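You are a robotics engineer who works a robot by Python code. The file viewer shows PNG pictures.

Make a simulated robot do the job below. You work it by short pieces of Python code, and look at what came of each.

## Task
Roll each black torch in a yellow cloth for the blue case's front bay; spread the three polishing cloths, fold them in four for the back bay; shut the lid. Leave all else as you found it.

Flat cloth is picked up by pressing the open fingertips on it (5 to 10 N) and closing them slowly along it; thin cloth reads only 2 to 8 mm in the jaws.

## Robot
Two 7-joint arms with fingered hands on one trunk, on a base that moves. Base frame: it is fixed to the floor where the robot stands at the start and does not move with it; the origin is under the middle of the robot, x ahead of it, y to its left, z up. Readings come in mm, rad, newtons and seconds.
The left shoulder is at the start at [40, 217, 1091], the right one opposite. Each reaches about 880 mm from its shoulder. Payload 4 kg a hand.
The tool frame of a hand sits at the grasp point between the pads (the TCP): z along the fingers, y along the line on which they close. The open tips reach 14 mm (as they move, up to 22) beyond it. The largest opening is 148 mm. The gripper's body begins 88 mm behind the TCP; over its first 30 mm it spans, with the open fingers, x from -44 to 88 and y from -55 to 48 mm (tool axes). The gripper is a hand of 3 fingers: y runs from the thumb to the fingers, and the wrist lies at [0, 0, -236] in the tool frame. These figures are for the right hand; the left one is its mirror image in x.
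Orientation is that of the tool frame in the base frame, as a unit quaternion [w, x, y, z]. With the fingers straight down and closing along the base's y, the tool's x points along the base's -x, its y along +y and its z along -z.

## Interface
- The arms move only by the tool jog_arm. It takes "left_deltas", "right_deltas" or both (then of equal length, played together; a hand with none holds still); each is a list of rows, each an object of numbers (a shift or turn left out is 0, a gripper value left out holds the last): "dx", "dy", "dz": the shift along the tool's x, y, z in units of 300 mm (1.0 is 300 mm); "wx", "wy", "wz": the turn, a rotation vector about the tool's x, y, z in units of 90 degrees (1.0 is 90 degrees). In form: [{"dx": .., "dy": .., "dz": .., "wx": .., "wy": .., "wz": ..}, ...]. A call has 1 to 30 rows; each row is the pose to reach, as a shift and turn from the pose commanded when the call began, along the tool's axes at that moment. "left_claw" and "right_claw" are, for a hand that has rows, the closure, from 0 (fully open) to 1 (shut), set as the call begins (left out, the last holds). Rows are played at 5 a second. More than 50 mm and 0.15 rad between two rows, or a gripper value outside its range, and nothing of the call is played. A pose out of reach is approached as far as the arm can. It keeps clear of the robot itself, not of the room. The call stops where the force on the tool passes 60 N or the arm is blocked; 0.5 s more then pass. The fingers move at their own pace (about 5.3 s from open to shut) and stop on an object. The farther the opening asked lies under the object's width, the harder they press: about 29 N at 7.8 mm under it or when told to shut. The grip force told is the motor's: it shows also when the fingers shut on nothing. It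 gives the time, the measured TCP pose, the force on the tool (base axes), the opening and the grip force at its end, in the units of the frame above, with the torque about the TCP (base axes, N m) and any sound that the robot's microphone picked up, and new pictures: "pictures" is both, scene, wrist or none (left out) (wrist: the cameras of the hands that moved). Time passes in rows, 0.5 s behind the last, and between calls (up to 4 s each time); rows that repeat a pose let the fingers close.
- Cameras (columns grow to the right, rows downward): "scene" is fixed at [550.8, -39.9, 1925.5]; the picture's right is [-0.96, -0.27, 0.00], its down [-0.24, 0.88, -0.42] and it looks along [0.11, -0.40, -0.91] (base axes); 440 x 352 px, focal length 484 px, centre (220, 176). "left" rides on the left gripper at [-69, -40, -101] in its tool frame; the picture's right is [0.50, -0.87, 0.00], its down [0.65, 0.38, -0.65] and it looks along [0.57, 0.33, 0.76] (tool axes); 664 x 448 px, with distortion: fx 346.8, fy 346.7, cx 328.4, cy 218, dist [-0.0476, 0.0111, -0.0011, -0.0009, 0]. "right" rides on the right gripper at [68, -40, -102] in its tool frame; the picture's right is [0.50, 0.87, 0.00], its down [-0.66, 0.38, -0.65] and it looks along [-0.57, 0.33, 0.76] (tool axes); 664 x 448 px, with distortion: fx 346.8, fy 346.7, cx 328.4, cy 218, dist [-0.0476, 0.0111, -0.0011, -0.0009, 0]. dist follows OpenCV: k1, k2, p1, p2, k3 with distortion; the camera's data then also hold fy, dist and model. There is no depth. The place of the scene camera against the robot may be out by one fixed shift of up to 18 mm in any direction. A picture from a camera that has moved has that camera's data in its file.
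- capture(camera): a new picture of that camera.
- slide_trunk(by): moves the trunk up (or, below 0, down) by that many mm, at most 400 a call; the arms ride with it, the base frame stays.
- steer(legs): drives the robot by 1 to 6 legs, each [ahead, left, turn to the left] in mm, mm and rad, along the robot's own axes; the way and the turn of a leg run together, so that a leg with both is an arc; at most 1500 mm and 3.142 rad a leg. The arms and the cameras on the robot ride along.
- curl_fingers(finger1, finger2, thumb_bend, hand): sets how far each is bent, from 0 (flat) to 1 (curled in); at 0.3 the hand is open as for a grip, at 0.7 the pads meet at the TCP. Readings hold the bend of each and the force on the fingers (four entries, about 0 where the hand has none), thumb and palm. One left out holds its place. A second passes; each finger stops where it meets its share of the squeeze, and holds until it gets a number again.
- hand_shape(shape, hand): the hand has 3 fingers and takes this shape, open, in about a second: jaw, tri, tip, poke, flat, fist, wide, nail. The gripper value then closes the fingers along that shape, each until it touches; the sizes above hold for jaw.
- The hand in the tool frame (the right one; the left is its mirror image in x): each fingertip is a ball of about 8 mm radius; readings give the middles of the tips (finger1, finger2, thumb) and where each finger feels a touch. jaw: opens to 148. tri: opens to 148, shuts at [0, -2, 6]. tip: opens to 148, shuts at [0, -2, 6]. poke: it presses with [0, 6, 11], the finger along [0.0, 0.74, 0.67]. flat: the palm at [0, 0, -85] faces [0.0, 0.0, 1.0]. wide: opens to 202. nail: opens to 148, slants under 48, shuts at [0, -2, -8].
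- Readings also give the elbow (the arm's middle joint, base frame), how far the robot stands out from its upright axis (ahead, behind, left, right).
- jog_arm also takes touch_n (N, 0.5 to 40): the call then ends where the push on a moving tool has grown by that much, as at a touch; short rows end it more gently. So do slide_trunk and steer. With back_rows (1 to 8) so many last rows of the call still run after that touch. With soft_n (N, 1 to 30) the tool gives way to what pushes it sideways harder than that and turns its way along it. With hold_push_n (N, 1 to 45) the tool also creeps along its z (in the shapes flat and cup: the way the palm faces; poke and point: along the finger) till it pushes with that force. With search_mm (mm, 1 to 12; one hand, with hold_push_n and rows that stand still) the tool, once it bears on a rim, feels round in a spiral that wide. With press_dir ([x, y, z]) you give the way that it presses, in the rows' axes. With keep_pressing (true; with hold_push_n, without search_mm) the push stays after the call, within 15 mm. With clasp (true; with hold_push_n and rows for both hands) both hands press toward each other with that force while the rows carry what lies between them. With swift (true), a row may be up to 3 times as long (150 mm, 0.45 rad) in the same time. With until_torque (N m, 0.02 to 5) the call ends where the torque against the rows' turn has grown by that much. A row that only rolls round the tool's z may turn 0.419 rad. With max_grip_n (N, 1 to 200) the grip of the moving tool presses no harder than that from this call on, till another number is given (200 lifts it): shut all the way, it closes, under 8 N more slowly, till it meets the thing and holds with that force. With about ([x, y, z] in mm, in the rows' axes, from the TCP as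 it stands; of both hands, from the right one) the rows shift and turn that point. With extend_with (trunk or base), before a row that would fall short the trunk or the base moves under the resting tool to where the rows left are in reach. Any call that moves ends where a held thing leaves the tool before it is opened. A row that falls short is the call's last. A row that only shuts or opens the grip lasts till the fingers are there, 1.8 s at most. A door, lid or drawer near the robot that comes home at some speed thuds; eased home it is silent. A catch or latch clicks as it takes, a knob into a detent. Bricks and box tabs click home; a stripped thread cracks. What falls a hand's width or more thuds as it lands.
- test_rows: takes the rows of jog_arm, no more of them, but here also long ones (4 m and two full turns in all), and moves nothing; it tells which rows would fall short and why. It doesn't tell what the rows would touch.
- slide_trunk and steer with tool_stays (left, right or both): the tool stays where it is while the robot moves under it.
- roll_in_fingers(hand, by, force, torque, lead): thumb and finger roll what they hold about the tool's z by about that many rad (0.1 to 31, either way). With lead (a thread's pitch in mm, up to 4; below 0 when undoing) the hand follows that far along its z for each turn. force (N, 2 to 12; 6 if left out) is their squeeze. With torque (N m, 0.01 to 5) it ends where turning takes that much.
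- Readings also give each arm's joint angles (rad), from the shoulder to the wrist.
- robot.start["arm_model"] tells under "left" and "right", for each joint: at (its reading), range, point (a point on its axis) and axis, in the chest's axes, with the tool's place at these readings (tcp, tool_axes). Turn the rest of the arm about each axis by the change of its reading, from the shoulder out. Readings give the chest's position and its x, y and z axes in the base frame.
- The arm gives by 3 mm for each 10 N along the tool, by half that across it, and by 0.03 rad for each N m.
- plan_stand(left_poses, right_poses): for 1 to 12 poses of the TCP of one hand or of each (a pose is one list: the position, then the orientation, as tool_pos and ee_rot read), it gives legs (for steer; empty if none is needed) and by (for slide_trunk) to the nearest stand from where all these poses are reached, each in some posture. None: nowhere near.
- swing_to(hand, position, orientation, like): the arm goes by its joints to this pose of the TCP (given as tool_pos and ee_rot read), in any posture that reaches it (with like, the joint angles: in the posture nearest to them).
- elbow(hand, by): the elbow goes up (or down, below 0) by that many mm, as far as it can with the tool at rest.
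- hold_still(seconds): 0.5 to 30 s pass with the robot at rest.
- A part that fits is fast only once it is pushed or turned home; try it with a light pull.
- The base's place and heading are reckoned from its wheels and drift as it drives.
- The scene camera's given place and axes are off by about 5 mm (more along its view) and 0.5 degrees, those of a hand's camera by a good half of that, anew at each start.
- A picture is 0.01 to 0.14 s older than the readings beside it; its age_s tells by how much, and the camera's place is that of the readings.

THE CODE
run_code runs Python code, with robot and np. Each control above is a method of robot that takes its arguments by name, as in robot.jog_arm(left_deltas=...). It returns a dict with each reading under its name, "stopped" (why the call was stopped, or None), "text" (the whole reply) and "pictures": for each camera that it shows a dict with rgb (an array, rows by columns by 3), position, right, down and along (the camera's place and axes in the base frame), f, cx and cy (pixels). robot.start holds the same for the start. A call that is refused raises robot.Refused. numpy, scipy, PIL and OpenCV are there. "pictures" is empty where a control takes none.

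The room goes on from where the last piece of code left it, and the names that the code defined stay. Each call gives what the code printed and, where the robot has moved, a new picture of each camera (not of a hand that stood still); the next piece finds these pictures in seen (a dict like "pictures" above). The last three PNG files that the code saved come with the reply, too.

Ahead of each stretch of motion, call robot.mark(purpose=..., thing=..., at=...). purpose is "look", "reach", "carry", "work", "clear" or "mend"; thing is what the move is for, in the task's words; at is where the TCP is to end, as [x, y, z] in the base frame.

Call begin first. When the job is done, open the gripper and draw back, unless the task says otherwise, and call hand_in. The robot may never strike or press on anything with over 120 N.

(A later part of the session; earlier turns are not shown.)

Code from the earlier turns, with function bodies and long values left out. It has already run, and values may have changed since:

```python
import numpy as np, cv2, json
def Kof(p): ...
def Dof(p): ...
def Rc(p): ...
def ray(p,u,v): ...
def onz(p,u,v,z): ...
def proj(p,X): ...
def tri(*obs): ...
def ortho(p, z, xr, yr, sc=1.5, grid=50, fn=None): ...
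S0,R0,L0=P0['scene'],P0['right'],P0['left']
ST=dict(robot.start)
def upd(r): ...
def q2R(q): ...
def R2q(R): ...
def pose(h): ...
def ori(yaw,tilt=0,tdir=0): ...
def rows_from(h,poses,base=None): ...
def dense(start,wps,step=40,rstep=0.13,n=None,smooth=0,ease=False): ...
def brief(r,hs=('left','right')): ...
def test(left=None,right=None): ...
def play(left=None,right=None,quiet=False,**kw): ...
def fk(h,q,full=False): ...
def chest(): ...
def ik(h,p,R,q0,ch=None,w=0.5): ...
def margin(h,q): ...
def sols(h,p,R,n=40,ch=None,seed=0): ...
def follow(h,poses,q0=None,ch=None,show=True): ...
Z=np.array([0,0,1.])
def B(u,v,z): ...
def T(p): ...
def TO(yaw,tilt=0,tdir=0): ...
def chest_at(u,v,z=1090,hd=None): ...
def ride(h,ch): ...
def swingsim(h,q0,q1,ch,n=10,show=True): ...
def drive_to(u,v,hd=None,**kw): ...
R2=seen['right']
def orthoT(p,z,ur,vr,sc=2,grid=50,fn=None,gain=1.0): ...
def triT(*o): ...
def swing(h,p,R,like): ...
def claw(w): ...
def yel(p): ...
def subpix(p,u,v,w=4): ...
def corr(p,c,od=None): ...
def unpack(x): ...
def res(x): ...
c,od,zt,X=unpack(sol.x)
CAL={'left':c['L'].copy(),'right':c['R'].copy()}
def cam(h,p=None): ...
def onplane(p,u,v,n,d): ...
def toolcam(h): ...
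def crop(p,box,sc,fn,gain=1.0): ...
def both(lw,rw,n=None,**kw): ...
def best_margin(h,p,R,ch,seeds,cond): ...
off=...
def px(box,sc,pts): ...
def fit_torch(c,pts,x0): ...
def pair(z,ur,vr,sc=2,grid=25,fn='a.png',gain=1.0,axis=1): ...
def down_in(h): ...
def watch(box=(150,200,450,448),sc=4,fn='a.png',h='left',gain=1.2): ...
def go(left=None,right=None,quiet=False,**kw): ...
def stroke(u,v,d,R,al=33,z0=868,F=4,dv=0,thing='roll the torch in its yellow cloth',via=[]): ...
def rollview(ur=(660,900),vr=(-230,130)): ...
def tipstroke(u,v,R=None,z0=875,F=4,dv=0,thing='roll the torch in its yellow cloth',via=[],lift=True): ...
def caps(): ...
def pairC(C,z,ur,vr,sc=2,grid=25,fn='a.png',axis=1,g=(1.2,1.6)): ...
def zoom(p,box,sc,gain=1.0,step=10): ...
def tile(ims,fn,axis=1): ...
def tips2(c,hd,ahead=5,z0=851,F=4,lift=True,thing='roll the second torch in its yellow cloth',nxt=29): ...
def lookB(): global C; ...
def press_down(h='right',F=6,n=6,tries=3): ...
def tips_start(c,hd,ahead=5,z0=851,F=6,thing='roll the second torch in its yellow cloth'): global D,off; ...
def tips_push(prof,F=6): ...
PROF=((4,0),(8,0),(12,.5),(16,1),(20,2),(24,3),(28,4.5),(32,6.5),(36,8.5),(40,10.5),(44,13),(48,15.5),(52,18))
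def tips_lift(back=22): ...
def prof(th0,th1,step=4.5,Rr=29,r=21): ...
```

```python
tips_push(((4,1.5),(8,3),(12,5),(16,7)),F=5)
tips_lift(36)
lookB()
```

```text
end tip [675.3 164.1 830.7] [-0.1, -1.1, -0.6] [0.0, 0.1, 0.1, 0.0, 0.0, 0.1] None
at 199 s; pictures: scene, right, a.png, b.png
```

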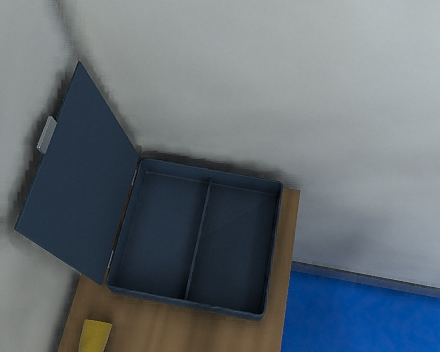

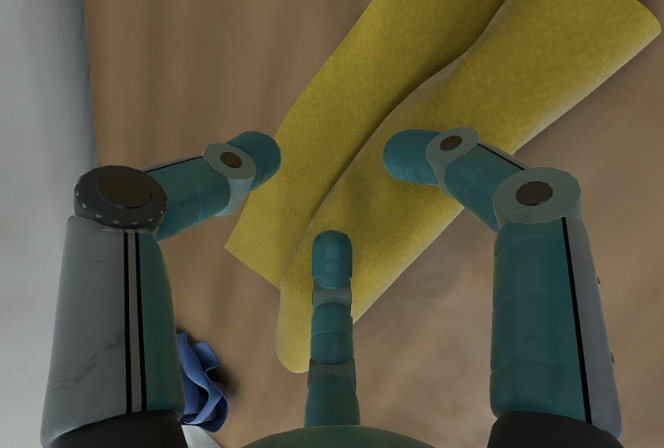

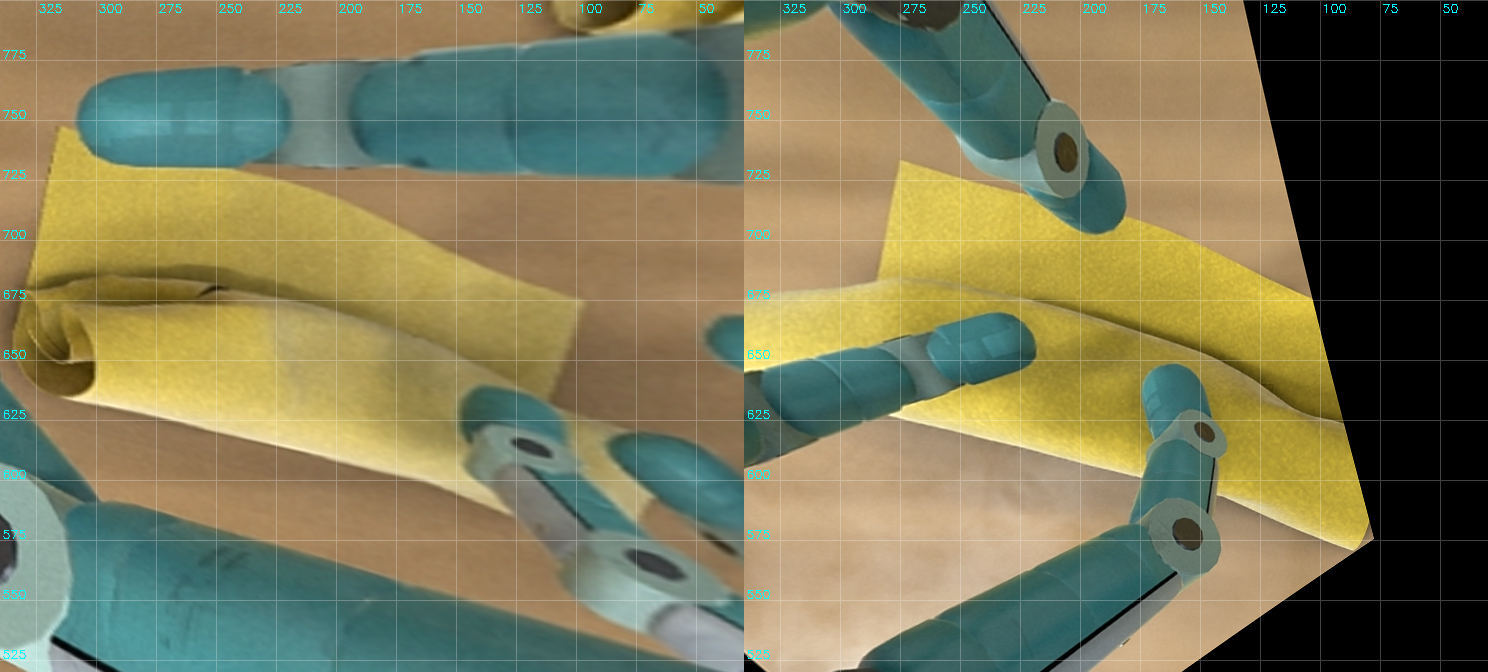

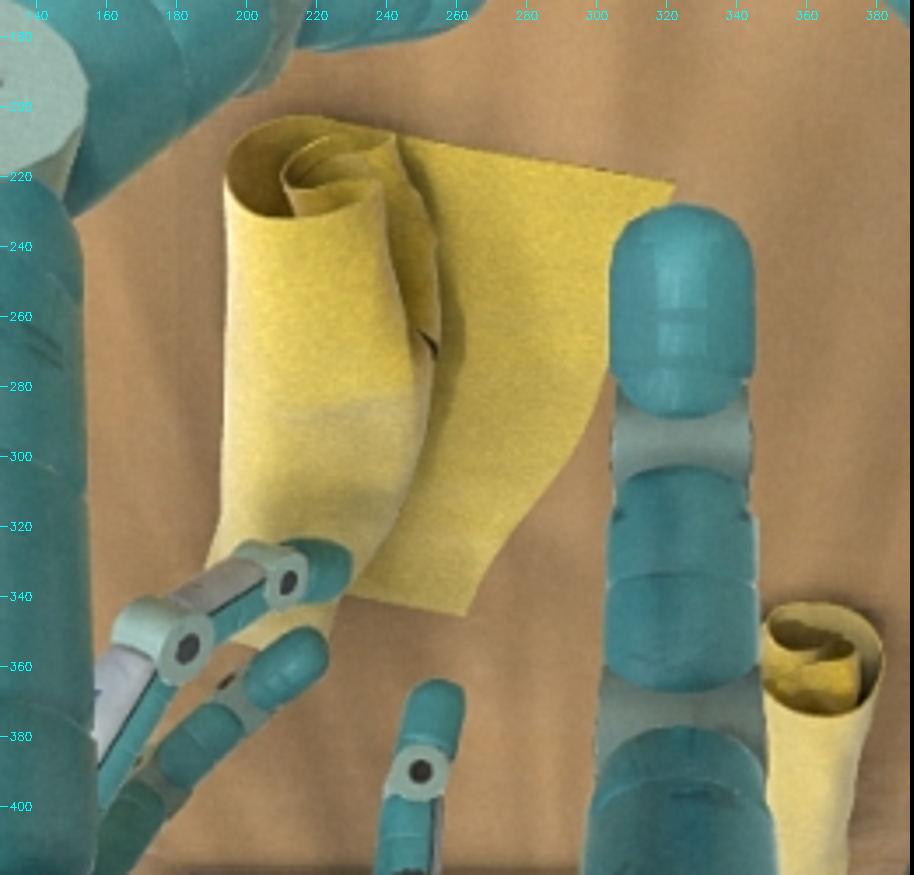

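```python
tips_start((628,180),-17,ahead=-14,z0=853,F=5)
tips_push(prof(-27,48),F=5)
lookB()
```

```text
touch tip [614.2 184.5 844.7] [-0.5, -0.6, 3.8] [0.0, 3.8, 0.0, 0.0, 0.0, 0.0]
end tip [684.3 162.8 837. ] [-0.3, -1.0, -0.7] [0.0, 0.1, 0.0, 0.0, 0.0, 0.0] None
at 205 s; pictures: scene, right, a.png, b.png
```

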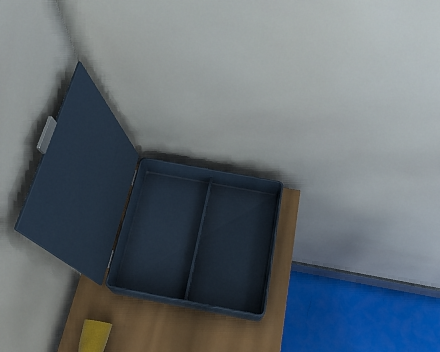

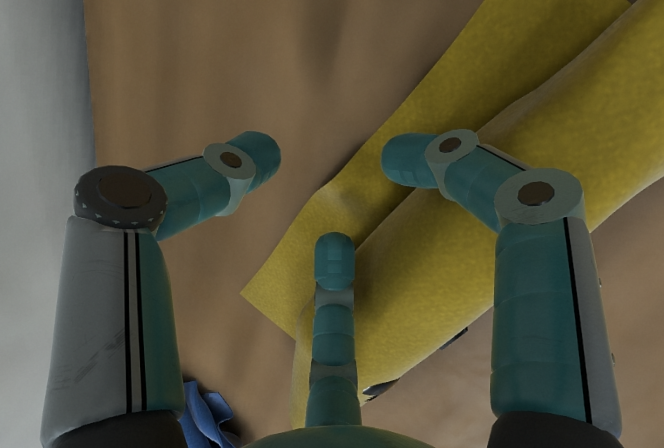

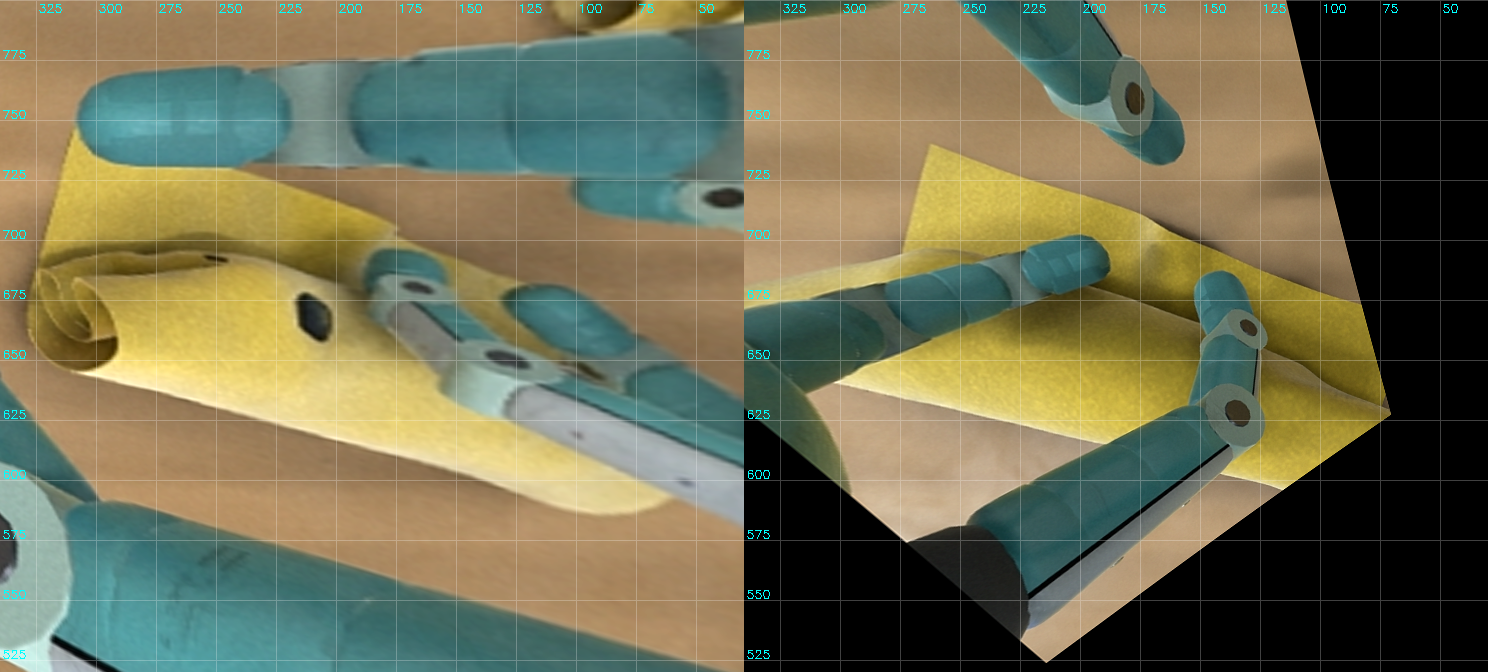

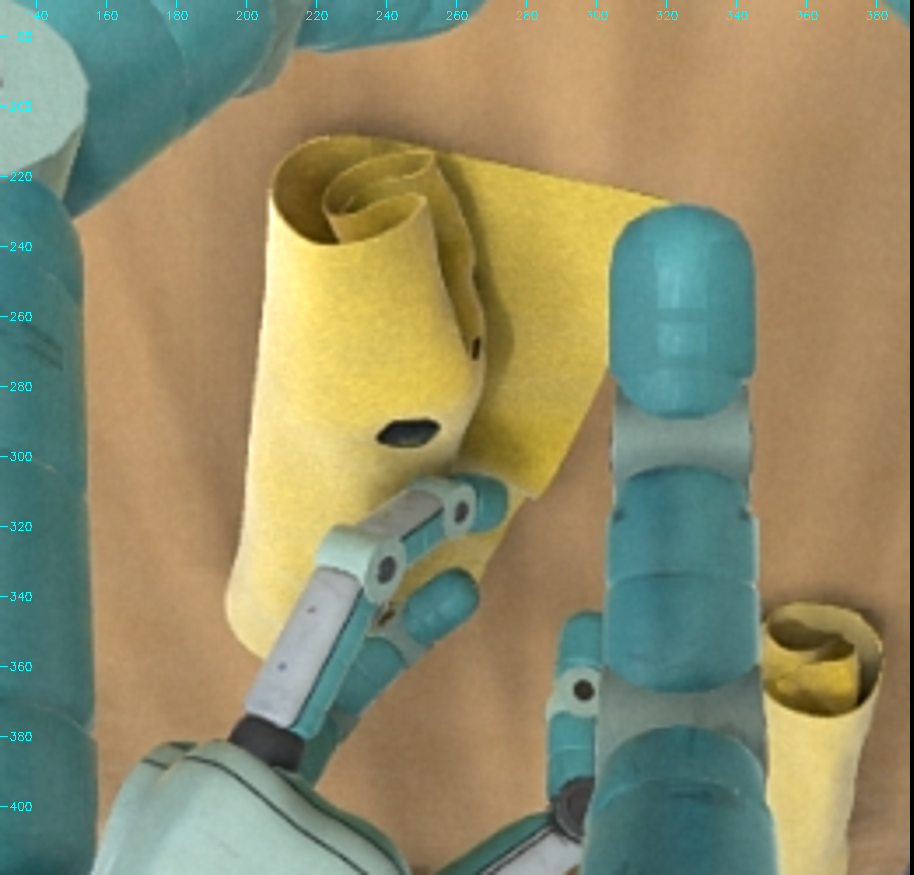

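```python
hd=-17;D=B(np.cos(np.radians(hd)),np.sin(np.radians(hd)),0);R66=TO(90+hd,66,hd);off=-R66.apply([0,29,6.])
p,R=pose('right')
tip=B(649,161,866)
b=dense((p,R),[(p+D*2+Z*30,R),(tip+off,R66)],step=14,rstep=0.09,smooth=1)
r=test(right=b+[(tip+off+D*125-Z*38,R66)])
robot.mark(purpose='mend',thing='second roll',at=(tip+off).tolist())
if r['text'].startswith('every'): r=go(right=b,right_claw=claw(100));print(ST['right_fingertips'])
lookB()
```

```text
every row is in reach
right fingertips at the last pose, as now bent (base frame): [[755.0, 163.0, 842.0], [766.0, 213.0, 840.0], [779.0, 183.0, 882.0]]
t 208.2 stopped None
right pos [639.5 213.9 895.1] z [0.89, -0.19, -0.41] y [-0.4, 0.09, -0.91] F [0.7, -0.4, -1.5] w 98.0 gf 0.1 ff [0.0, 0.0, 0.0, 0.1, 0.0, 0.1] q [1.97, -0.274, -2.281, 2.019, 1.682, -2.08, 0.276] elb [504.0, 96.0, 1208.0]
  > right joints allow a turn about the tool's z of: [2.618, -3.316]
[[50.0, 29.1, 6.0], [-49.6, 29.3, 5.7], [-0.3, -58.9, 6.2]]
at 208 s; pictures: scene, right, a.png, b.png
```

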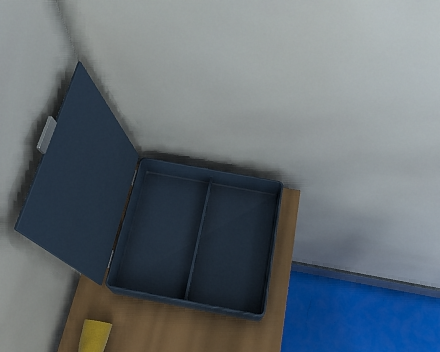

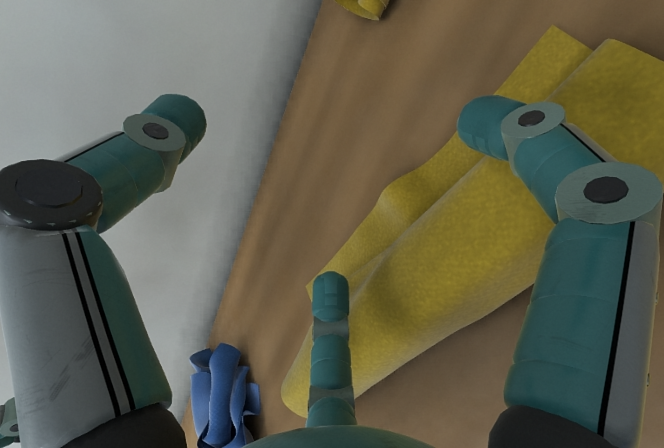

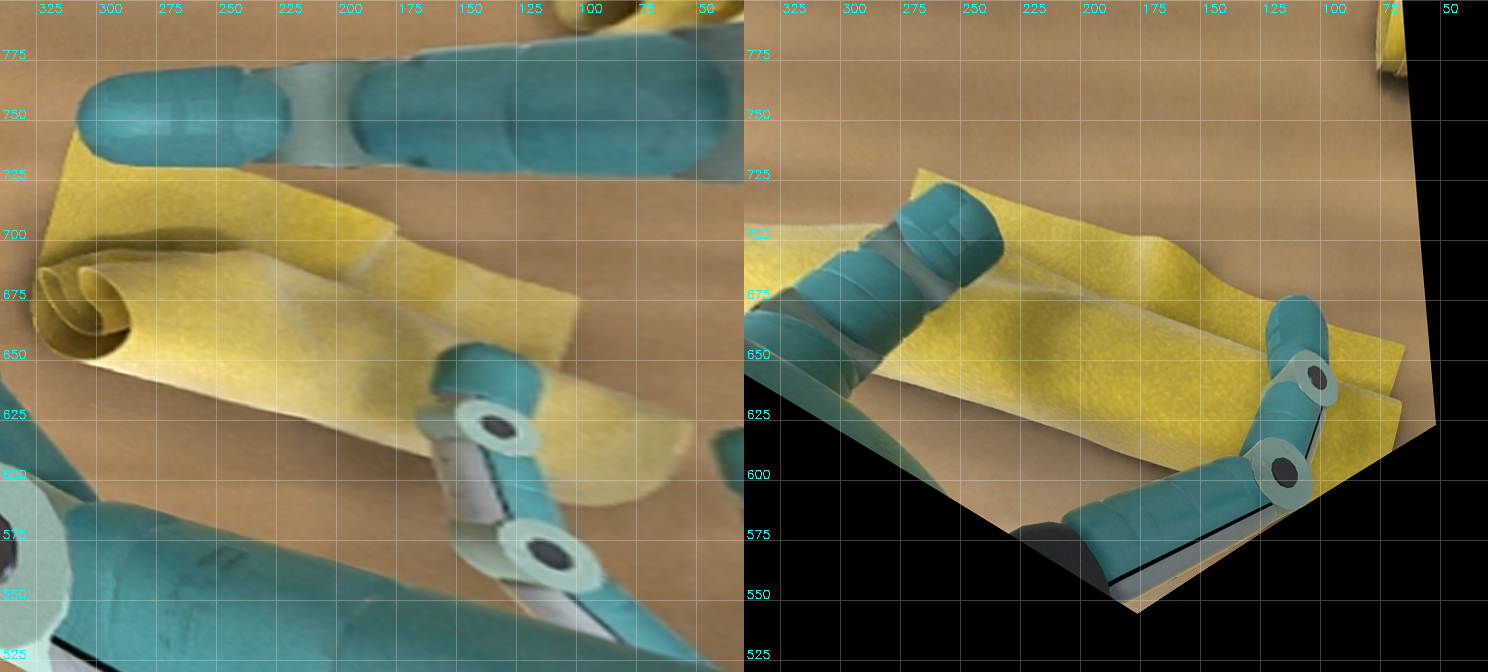

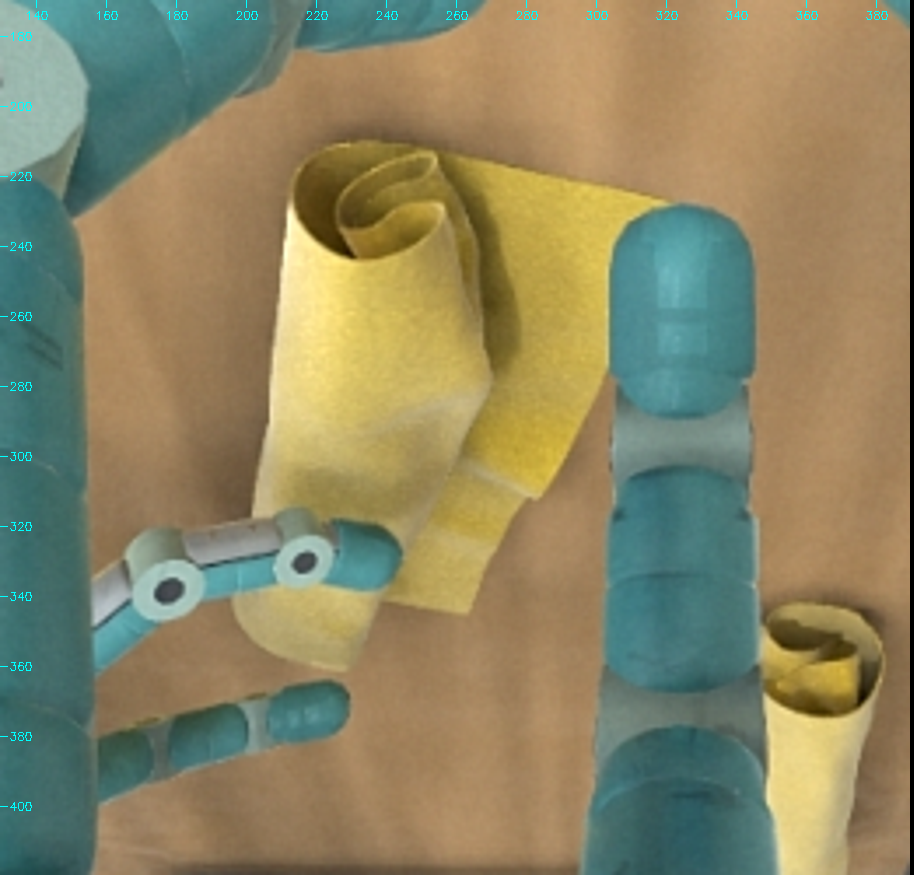

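```python
hd=-18;D=B(np.cos(np.radians(hd)),np.sin(np.radians(hd)),0);R66=TO(90+hd,66,hd);off=-R66.apply([0,29,6.])
tip=B(638,162,853)+D*3
robot.mark(purpose='work',thing='roll the second torch in its yellow cloth',at=(tip+off+D*113-Z*24).tolist())
go(right=dense(pose('right'),[(tip+off,R66)],step=10),quiet=True)
press_down(F=5);print('touch tip',T(pose('right')[0]-off),ST['right_ft_force'],ST['right_finger forces'])
pr_=[(u,np.interp(u,[0,16,113],[0,2,19])) for u in np.arange(1,17)*5.0]
tips_push(pr_,F=5)
lookB()
```

```text
touch tip [641.  161.3 842.3] [0.0, -1.0, 3.3] [0.1, 0.3, 0.0, 0.0, 0.0, 0.0]
end tip [717.3 136.  836.2] [1.0, -0.7, 6.5] [0.0, 0.3, 0.0, 0.1, 0.0, 0.0] None
at 215 s; pictures: scene, right, a.png, b.png
```

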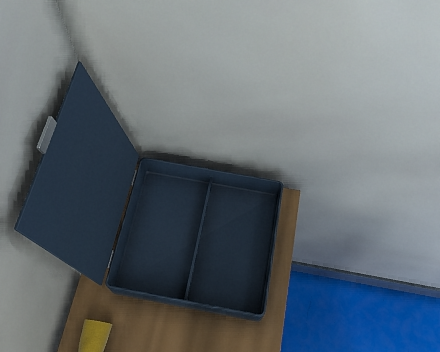

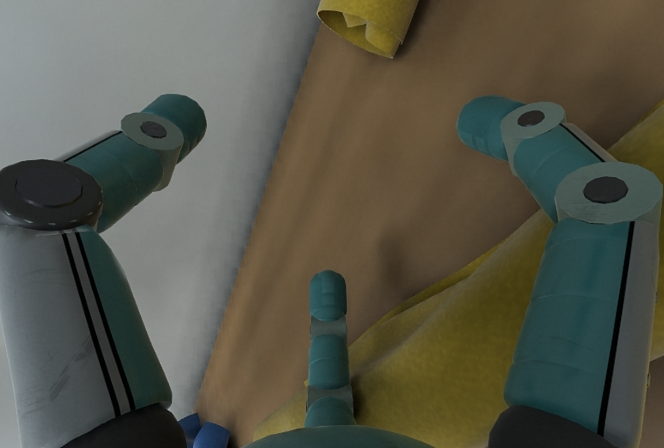

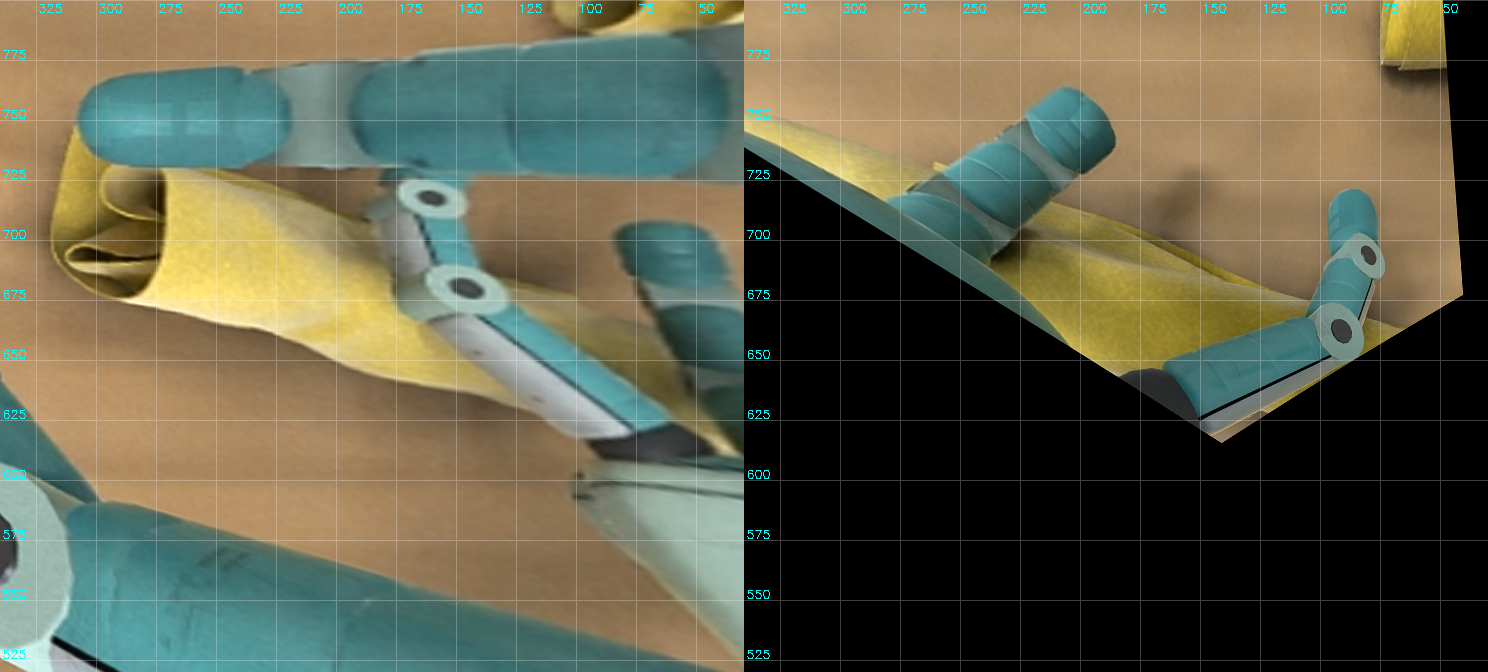

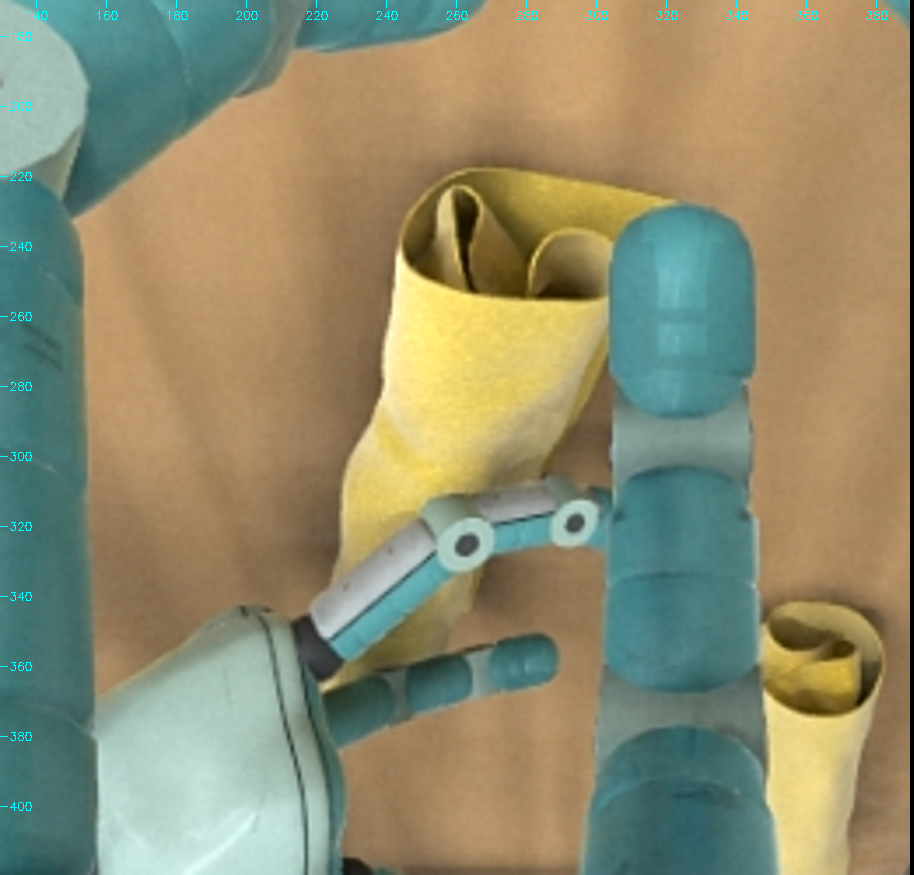

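```python
tips_push([(5,.5),(10,1),(15,2),(20,3),(25,4.5),(30,6),(35,8),(40,10)],F=5)
lookB()
```

```text
end tip [755.1 123.1 817.6] [0.3, -0.9, -0.6] [0.0, 0.0, 0.1, 0.2, 0.1, 0.0] None
at 217 s; pictures: scene, right, a.png, b.png
```

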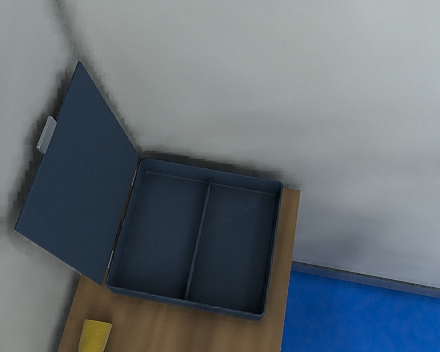

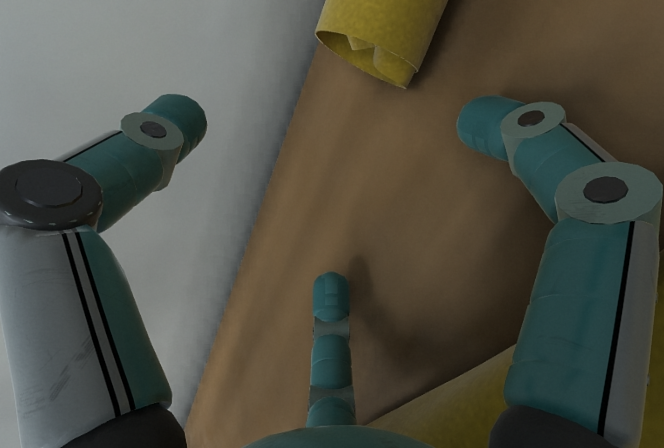

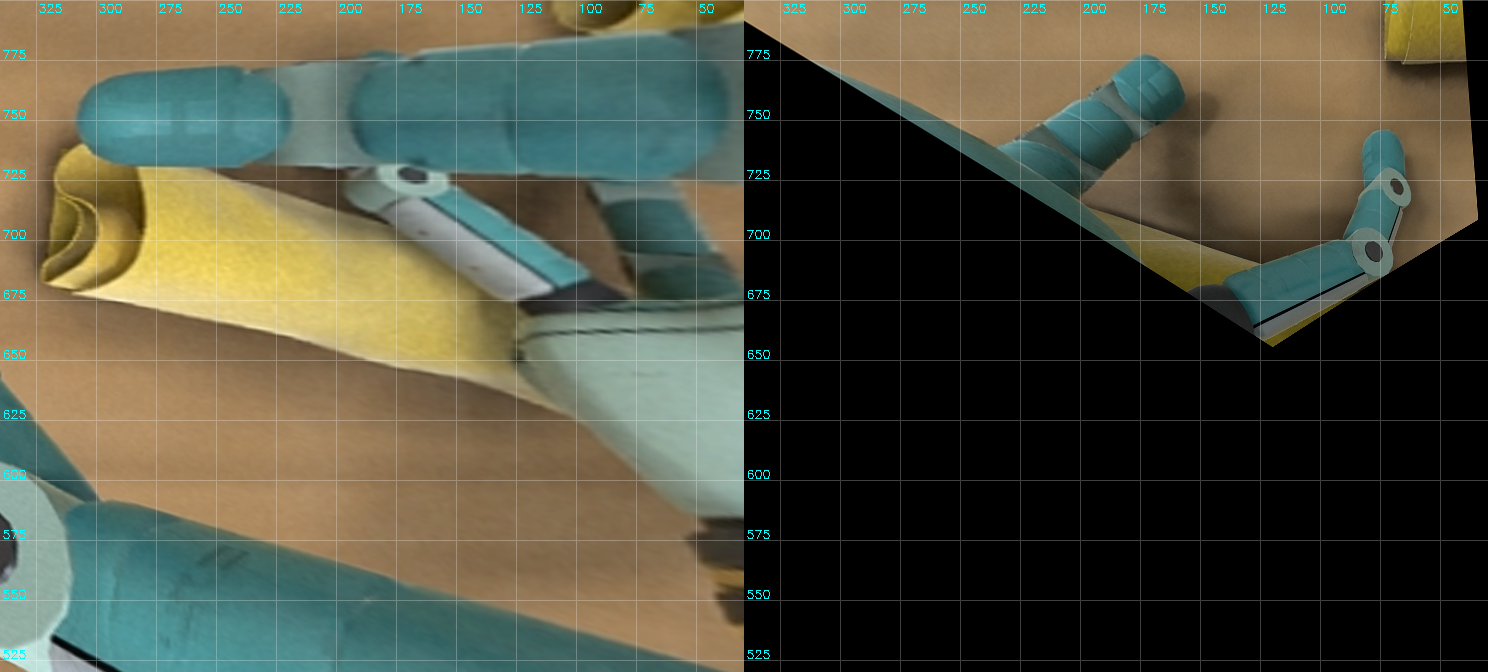

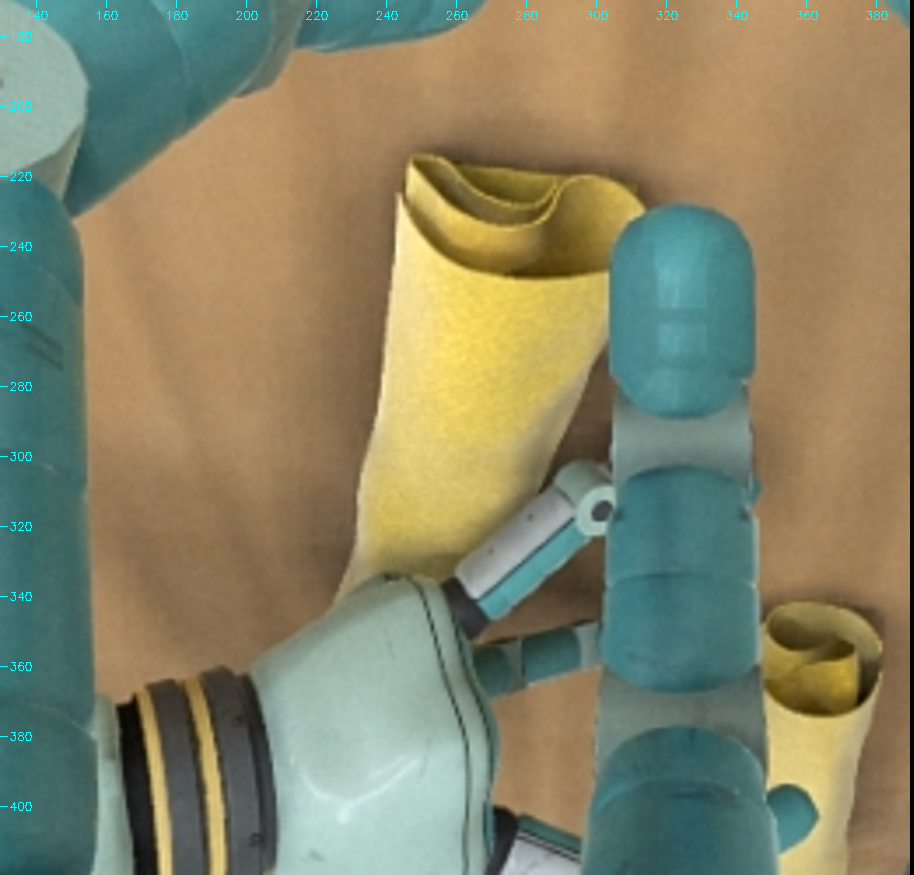

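```python
p,R=pose('right')
b=dense((p,R),[(p+Z*55-D*5,R),(B(735,10,925),TO(85,35,-5))],step=22,rstep=0.11,smooth=1)
r=test(right=b)
robot.mark(purpose='reach',thing='first roll',at=b[-1][0].tolist())
r=go(right=b)
C=caps();pairC(C,822,(560,860),(0,340),2.2,25)
tile([zoom(C['left'],(200,190,400,420),3.5,1.25,20),zoom(C['right'],(250,80,560,400),2.6,1.8,20)],'b.png')
```

```text
every row is in reach
right fingertips at the last pose, as now bent (base frame): [[710.0, 22.0, 904.0], [710.0, 122.0, 904.0], [781.0, 72.0, 954.0]]
t 219.1 stopped None
right pos [730.8  71.7 925.7] z [0.57, 0.0, -0.82] y [-0.82, 0.01, -0.57] F [-0.2, -0.7, -1.4] w 100.6 gf 0.0 ff [0.0, 0.0, 0.0, 0.1, 0.0, 0.1] q [1.937, 0.532, -1.979, 1.939, 1.566, -1.443, -1.114] elb [514.0, -187.0, 1199.0]
  > right joints allow a turn about the tool's z of: [4.014, -1.745]
at 219 s; pictures: scene, right, a.png, b.png
```

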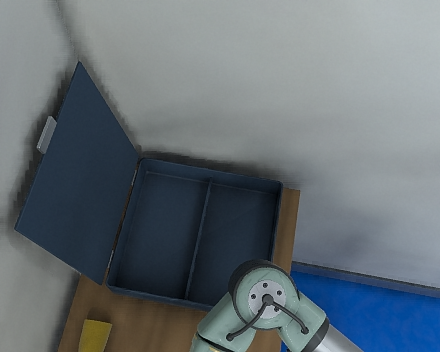

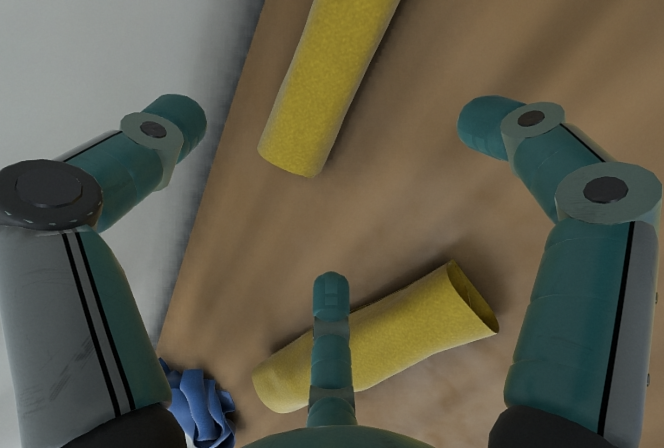

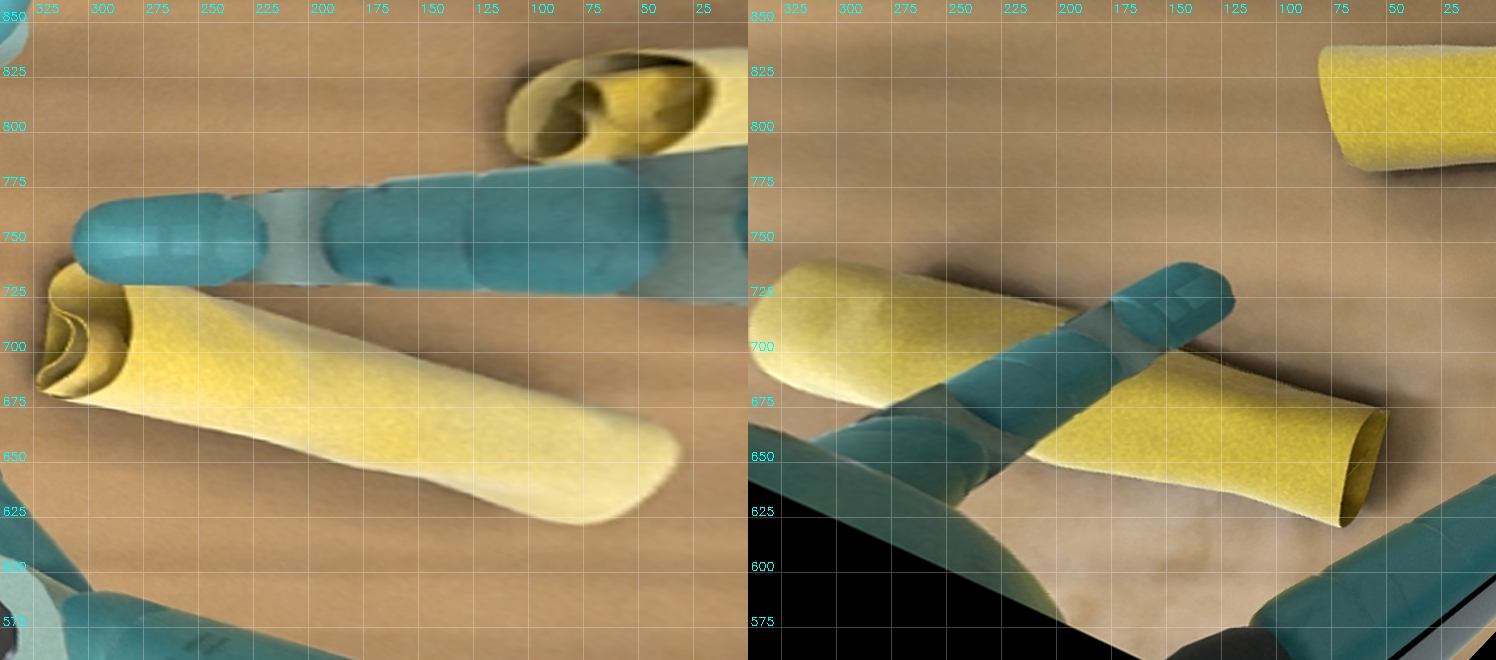

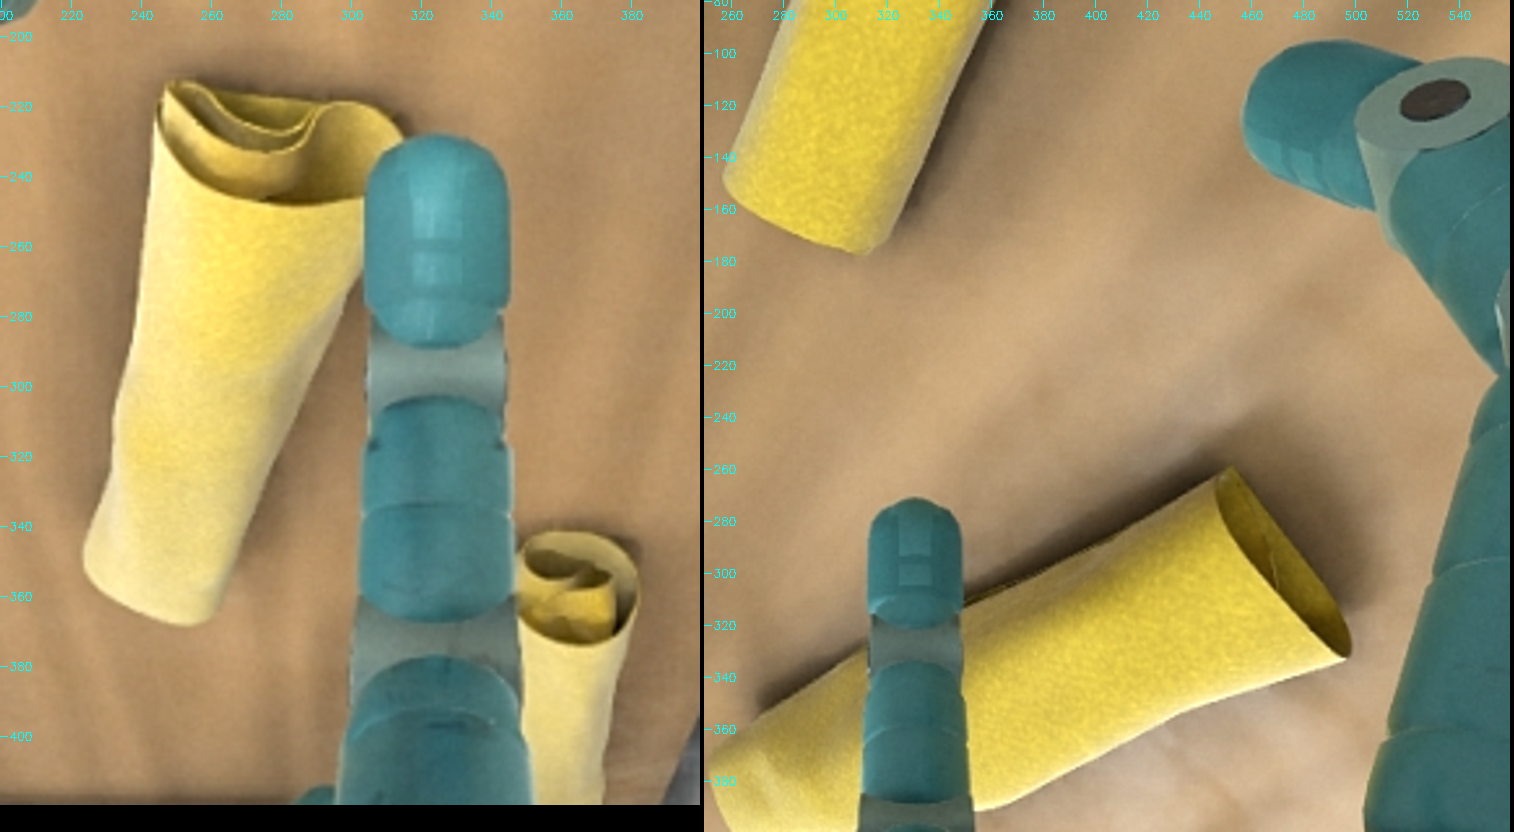

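```python
R0c=corr(R0,CAL['right'],od);R2c=cam('right',R2)
tile([orthoT(R0c,868,(440,880),(-620,-220),1.8,25,None,2.2),orthoT(S0,868,(440,880),(-620,-220),1.8,25,None,2.2)],'a.png')
print('back-left top',triT((R0c,293,276),(R2c,212,146)),'divider left',triT((R0c,325,205),(R2c,245,38)))
Rg=TO(91.5,12,1.5)
b=dense(pose('right'),[(B(795,-62,885),TO(91.5,16,1.5)),(B(800,-68,825),Rg)],step=18,smooth=2,ease=True)
r=test(right=b)
robot.mark(purpose='reach',thing='first roll',at=b[-1][0].tolist())
r=go(right=b)
```

```text
back-left top (array([ 812.2, -249.2,  871.2]), [0.3, 0.3]) divider left (array([ 655. , -258.2,  824.6]), [8.5, 8.5])
every row is in reach
right fingertips at the last pose, as now bent (base frame): [[781.0, -53.0, 814.0], [770.0, 47.0, 813.0], [860.0, 7.0, 832.0]]
t 221.8 stopped None
right pos [803.2  -0.5 824.9] z [0.21, 0.03, -0.98] y [-0.97, -0.11, -0.21] F [-0.5, -1.1, 0.3] w 100.6 gf 0.0 ff [0.0, 0.0, 0.0, 0.0, 0.0, 0.0] q [1.66, 0.513, -1.868, 1.237, 1.988, -1.407, -2.032] elb [533.0, -178.0, 1113.0]
  > right joints allow a turn about the tool's z of: [5.236, -1.047]
at 222 s; pictures: scene, right, a.png
```

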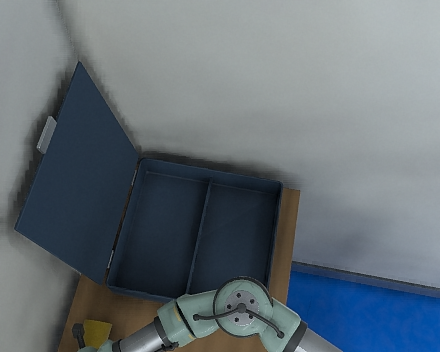

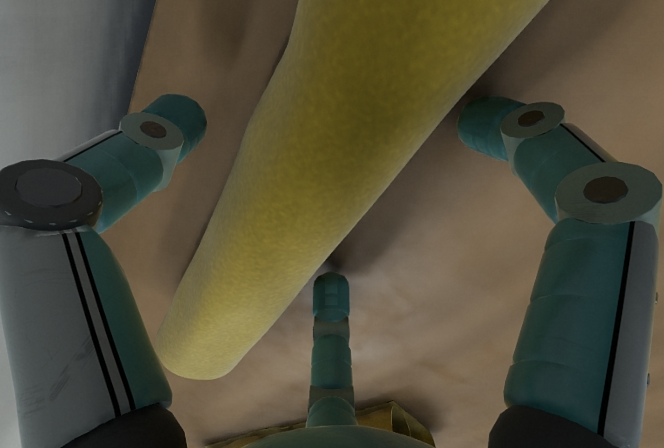

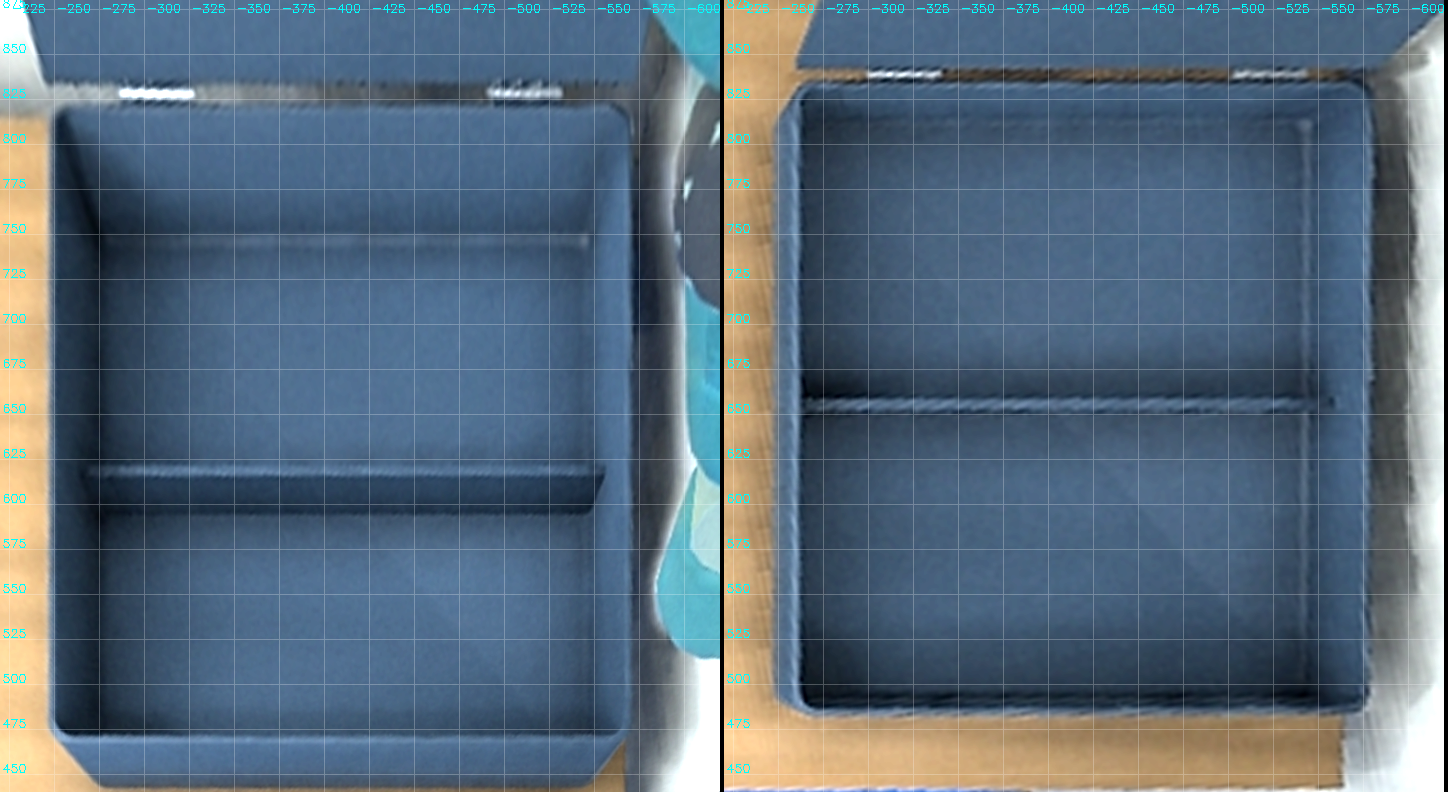

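```python
b=dense(pose('right'),[(B(804,-68,825),Rg)],n=4)
r=go(right=b+[b[-1]]*12,right_claw=1.0,max_grip_n=14)
print(ST['right_fingertips'])
```

```text
t 225.5 stopped None
right pos [806.8   0.5 825.3] z [0.2, 0.01, -0.98] y [-0.97, -0.11, -0.2] F [-0.3, -1.0, -0.4] w 33.3 gf 0.1 ff [0.1, 0.0, 0.0, 0.0, 0.0, 0.0] q [1.658, 0.494, -1.868, 1.203, 2.002, -1.426, -2.042] elb [536.0, -171.0, 1113.0]
  > right joints allow a turn about the tool's z of: [5.236, -1.047]
[[11.0, 8.5, 7.9], [-14.0, 8.6, 7.8], [-0.3, -39.3, 7.0]]
at 225 s; pictures: scene, right
```

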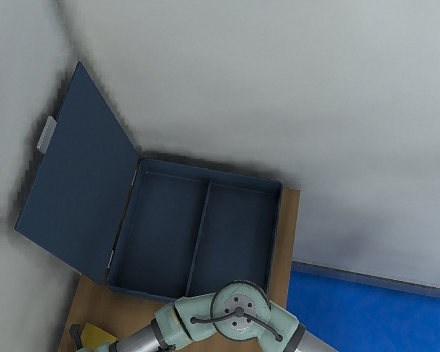

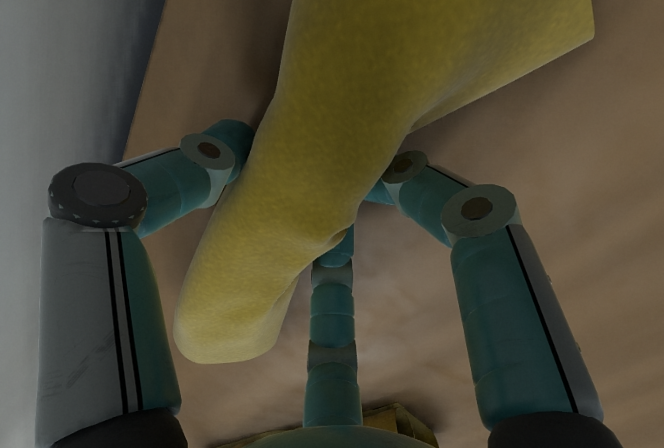

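```python
r=upd(robot.hold_still(seconds=0.8));brief(r,['right']);print(ST['right_fingertips'])
C=caps()
tile([zoom(C['left'],(310,300,440,448),5,1.25,20),zoom(C['right'],(150,0,640,400),1.8,1.8,40)],'a.png')
crop(robot.capture(camera='scene')['pictures']['scene'],(50,290,170,352),9,'b.png',1.5)
```

```text
t 227.2 stopped None
right pos [807.    0.7 824.7] z [0.2, 0.01, -0.98] y [-0.97, -0.11, -0.2] F [-0.3, -1.0, -0.3] w 35.4 gf 14.8 ff [0.0, 0.1, 0.0, 0.0, 0.0, 0.1] q [1.656, 0.492, -1.868, 1.201, 2.002, -1.426, -2.042] elb [536.0, -171.0, 1112.0]
[[7.6, 4.7, 4.8], [-8.2, 5.8, 6.8], [-0.1, -40.9, 5.4]]
at 227 s; pictures: scene, a.png, b.png
```

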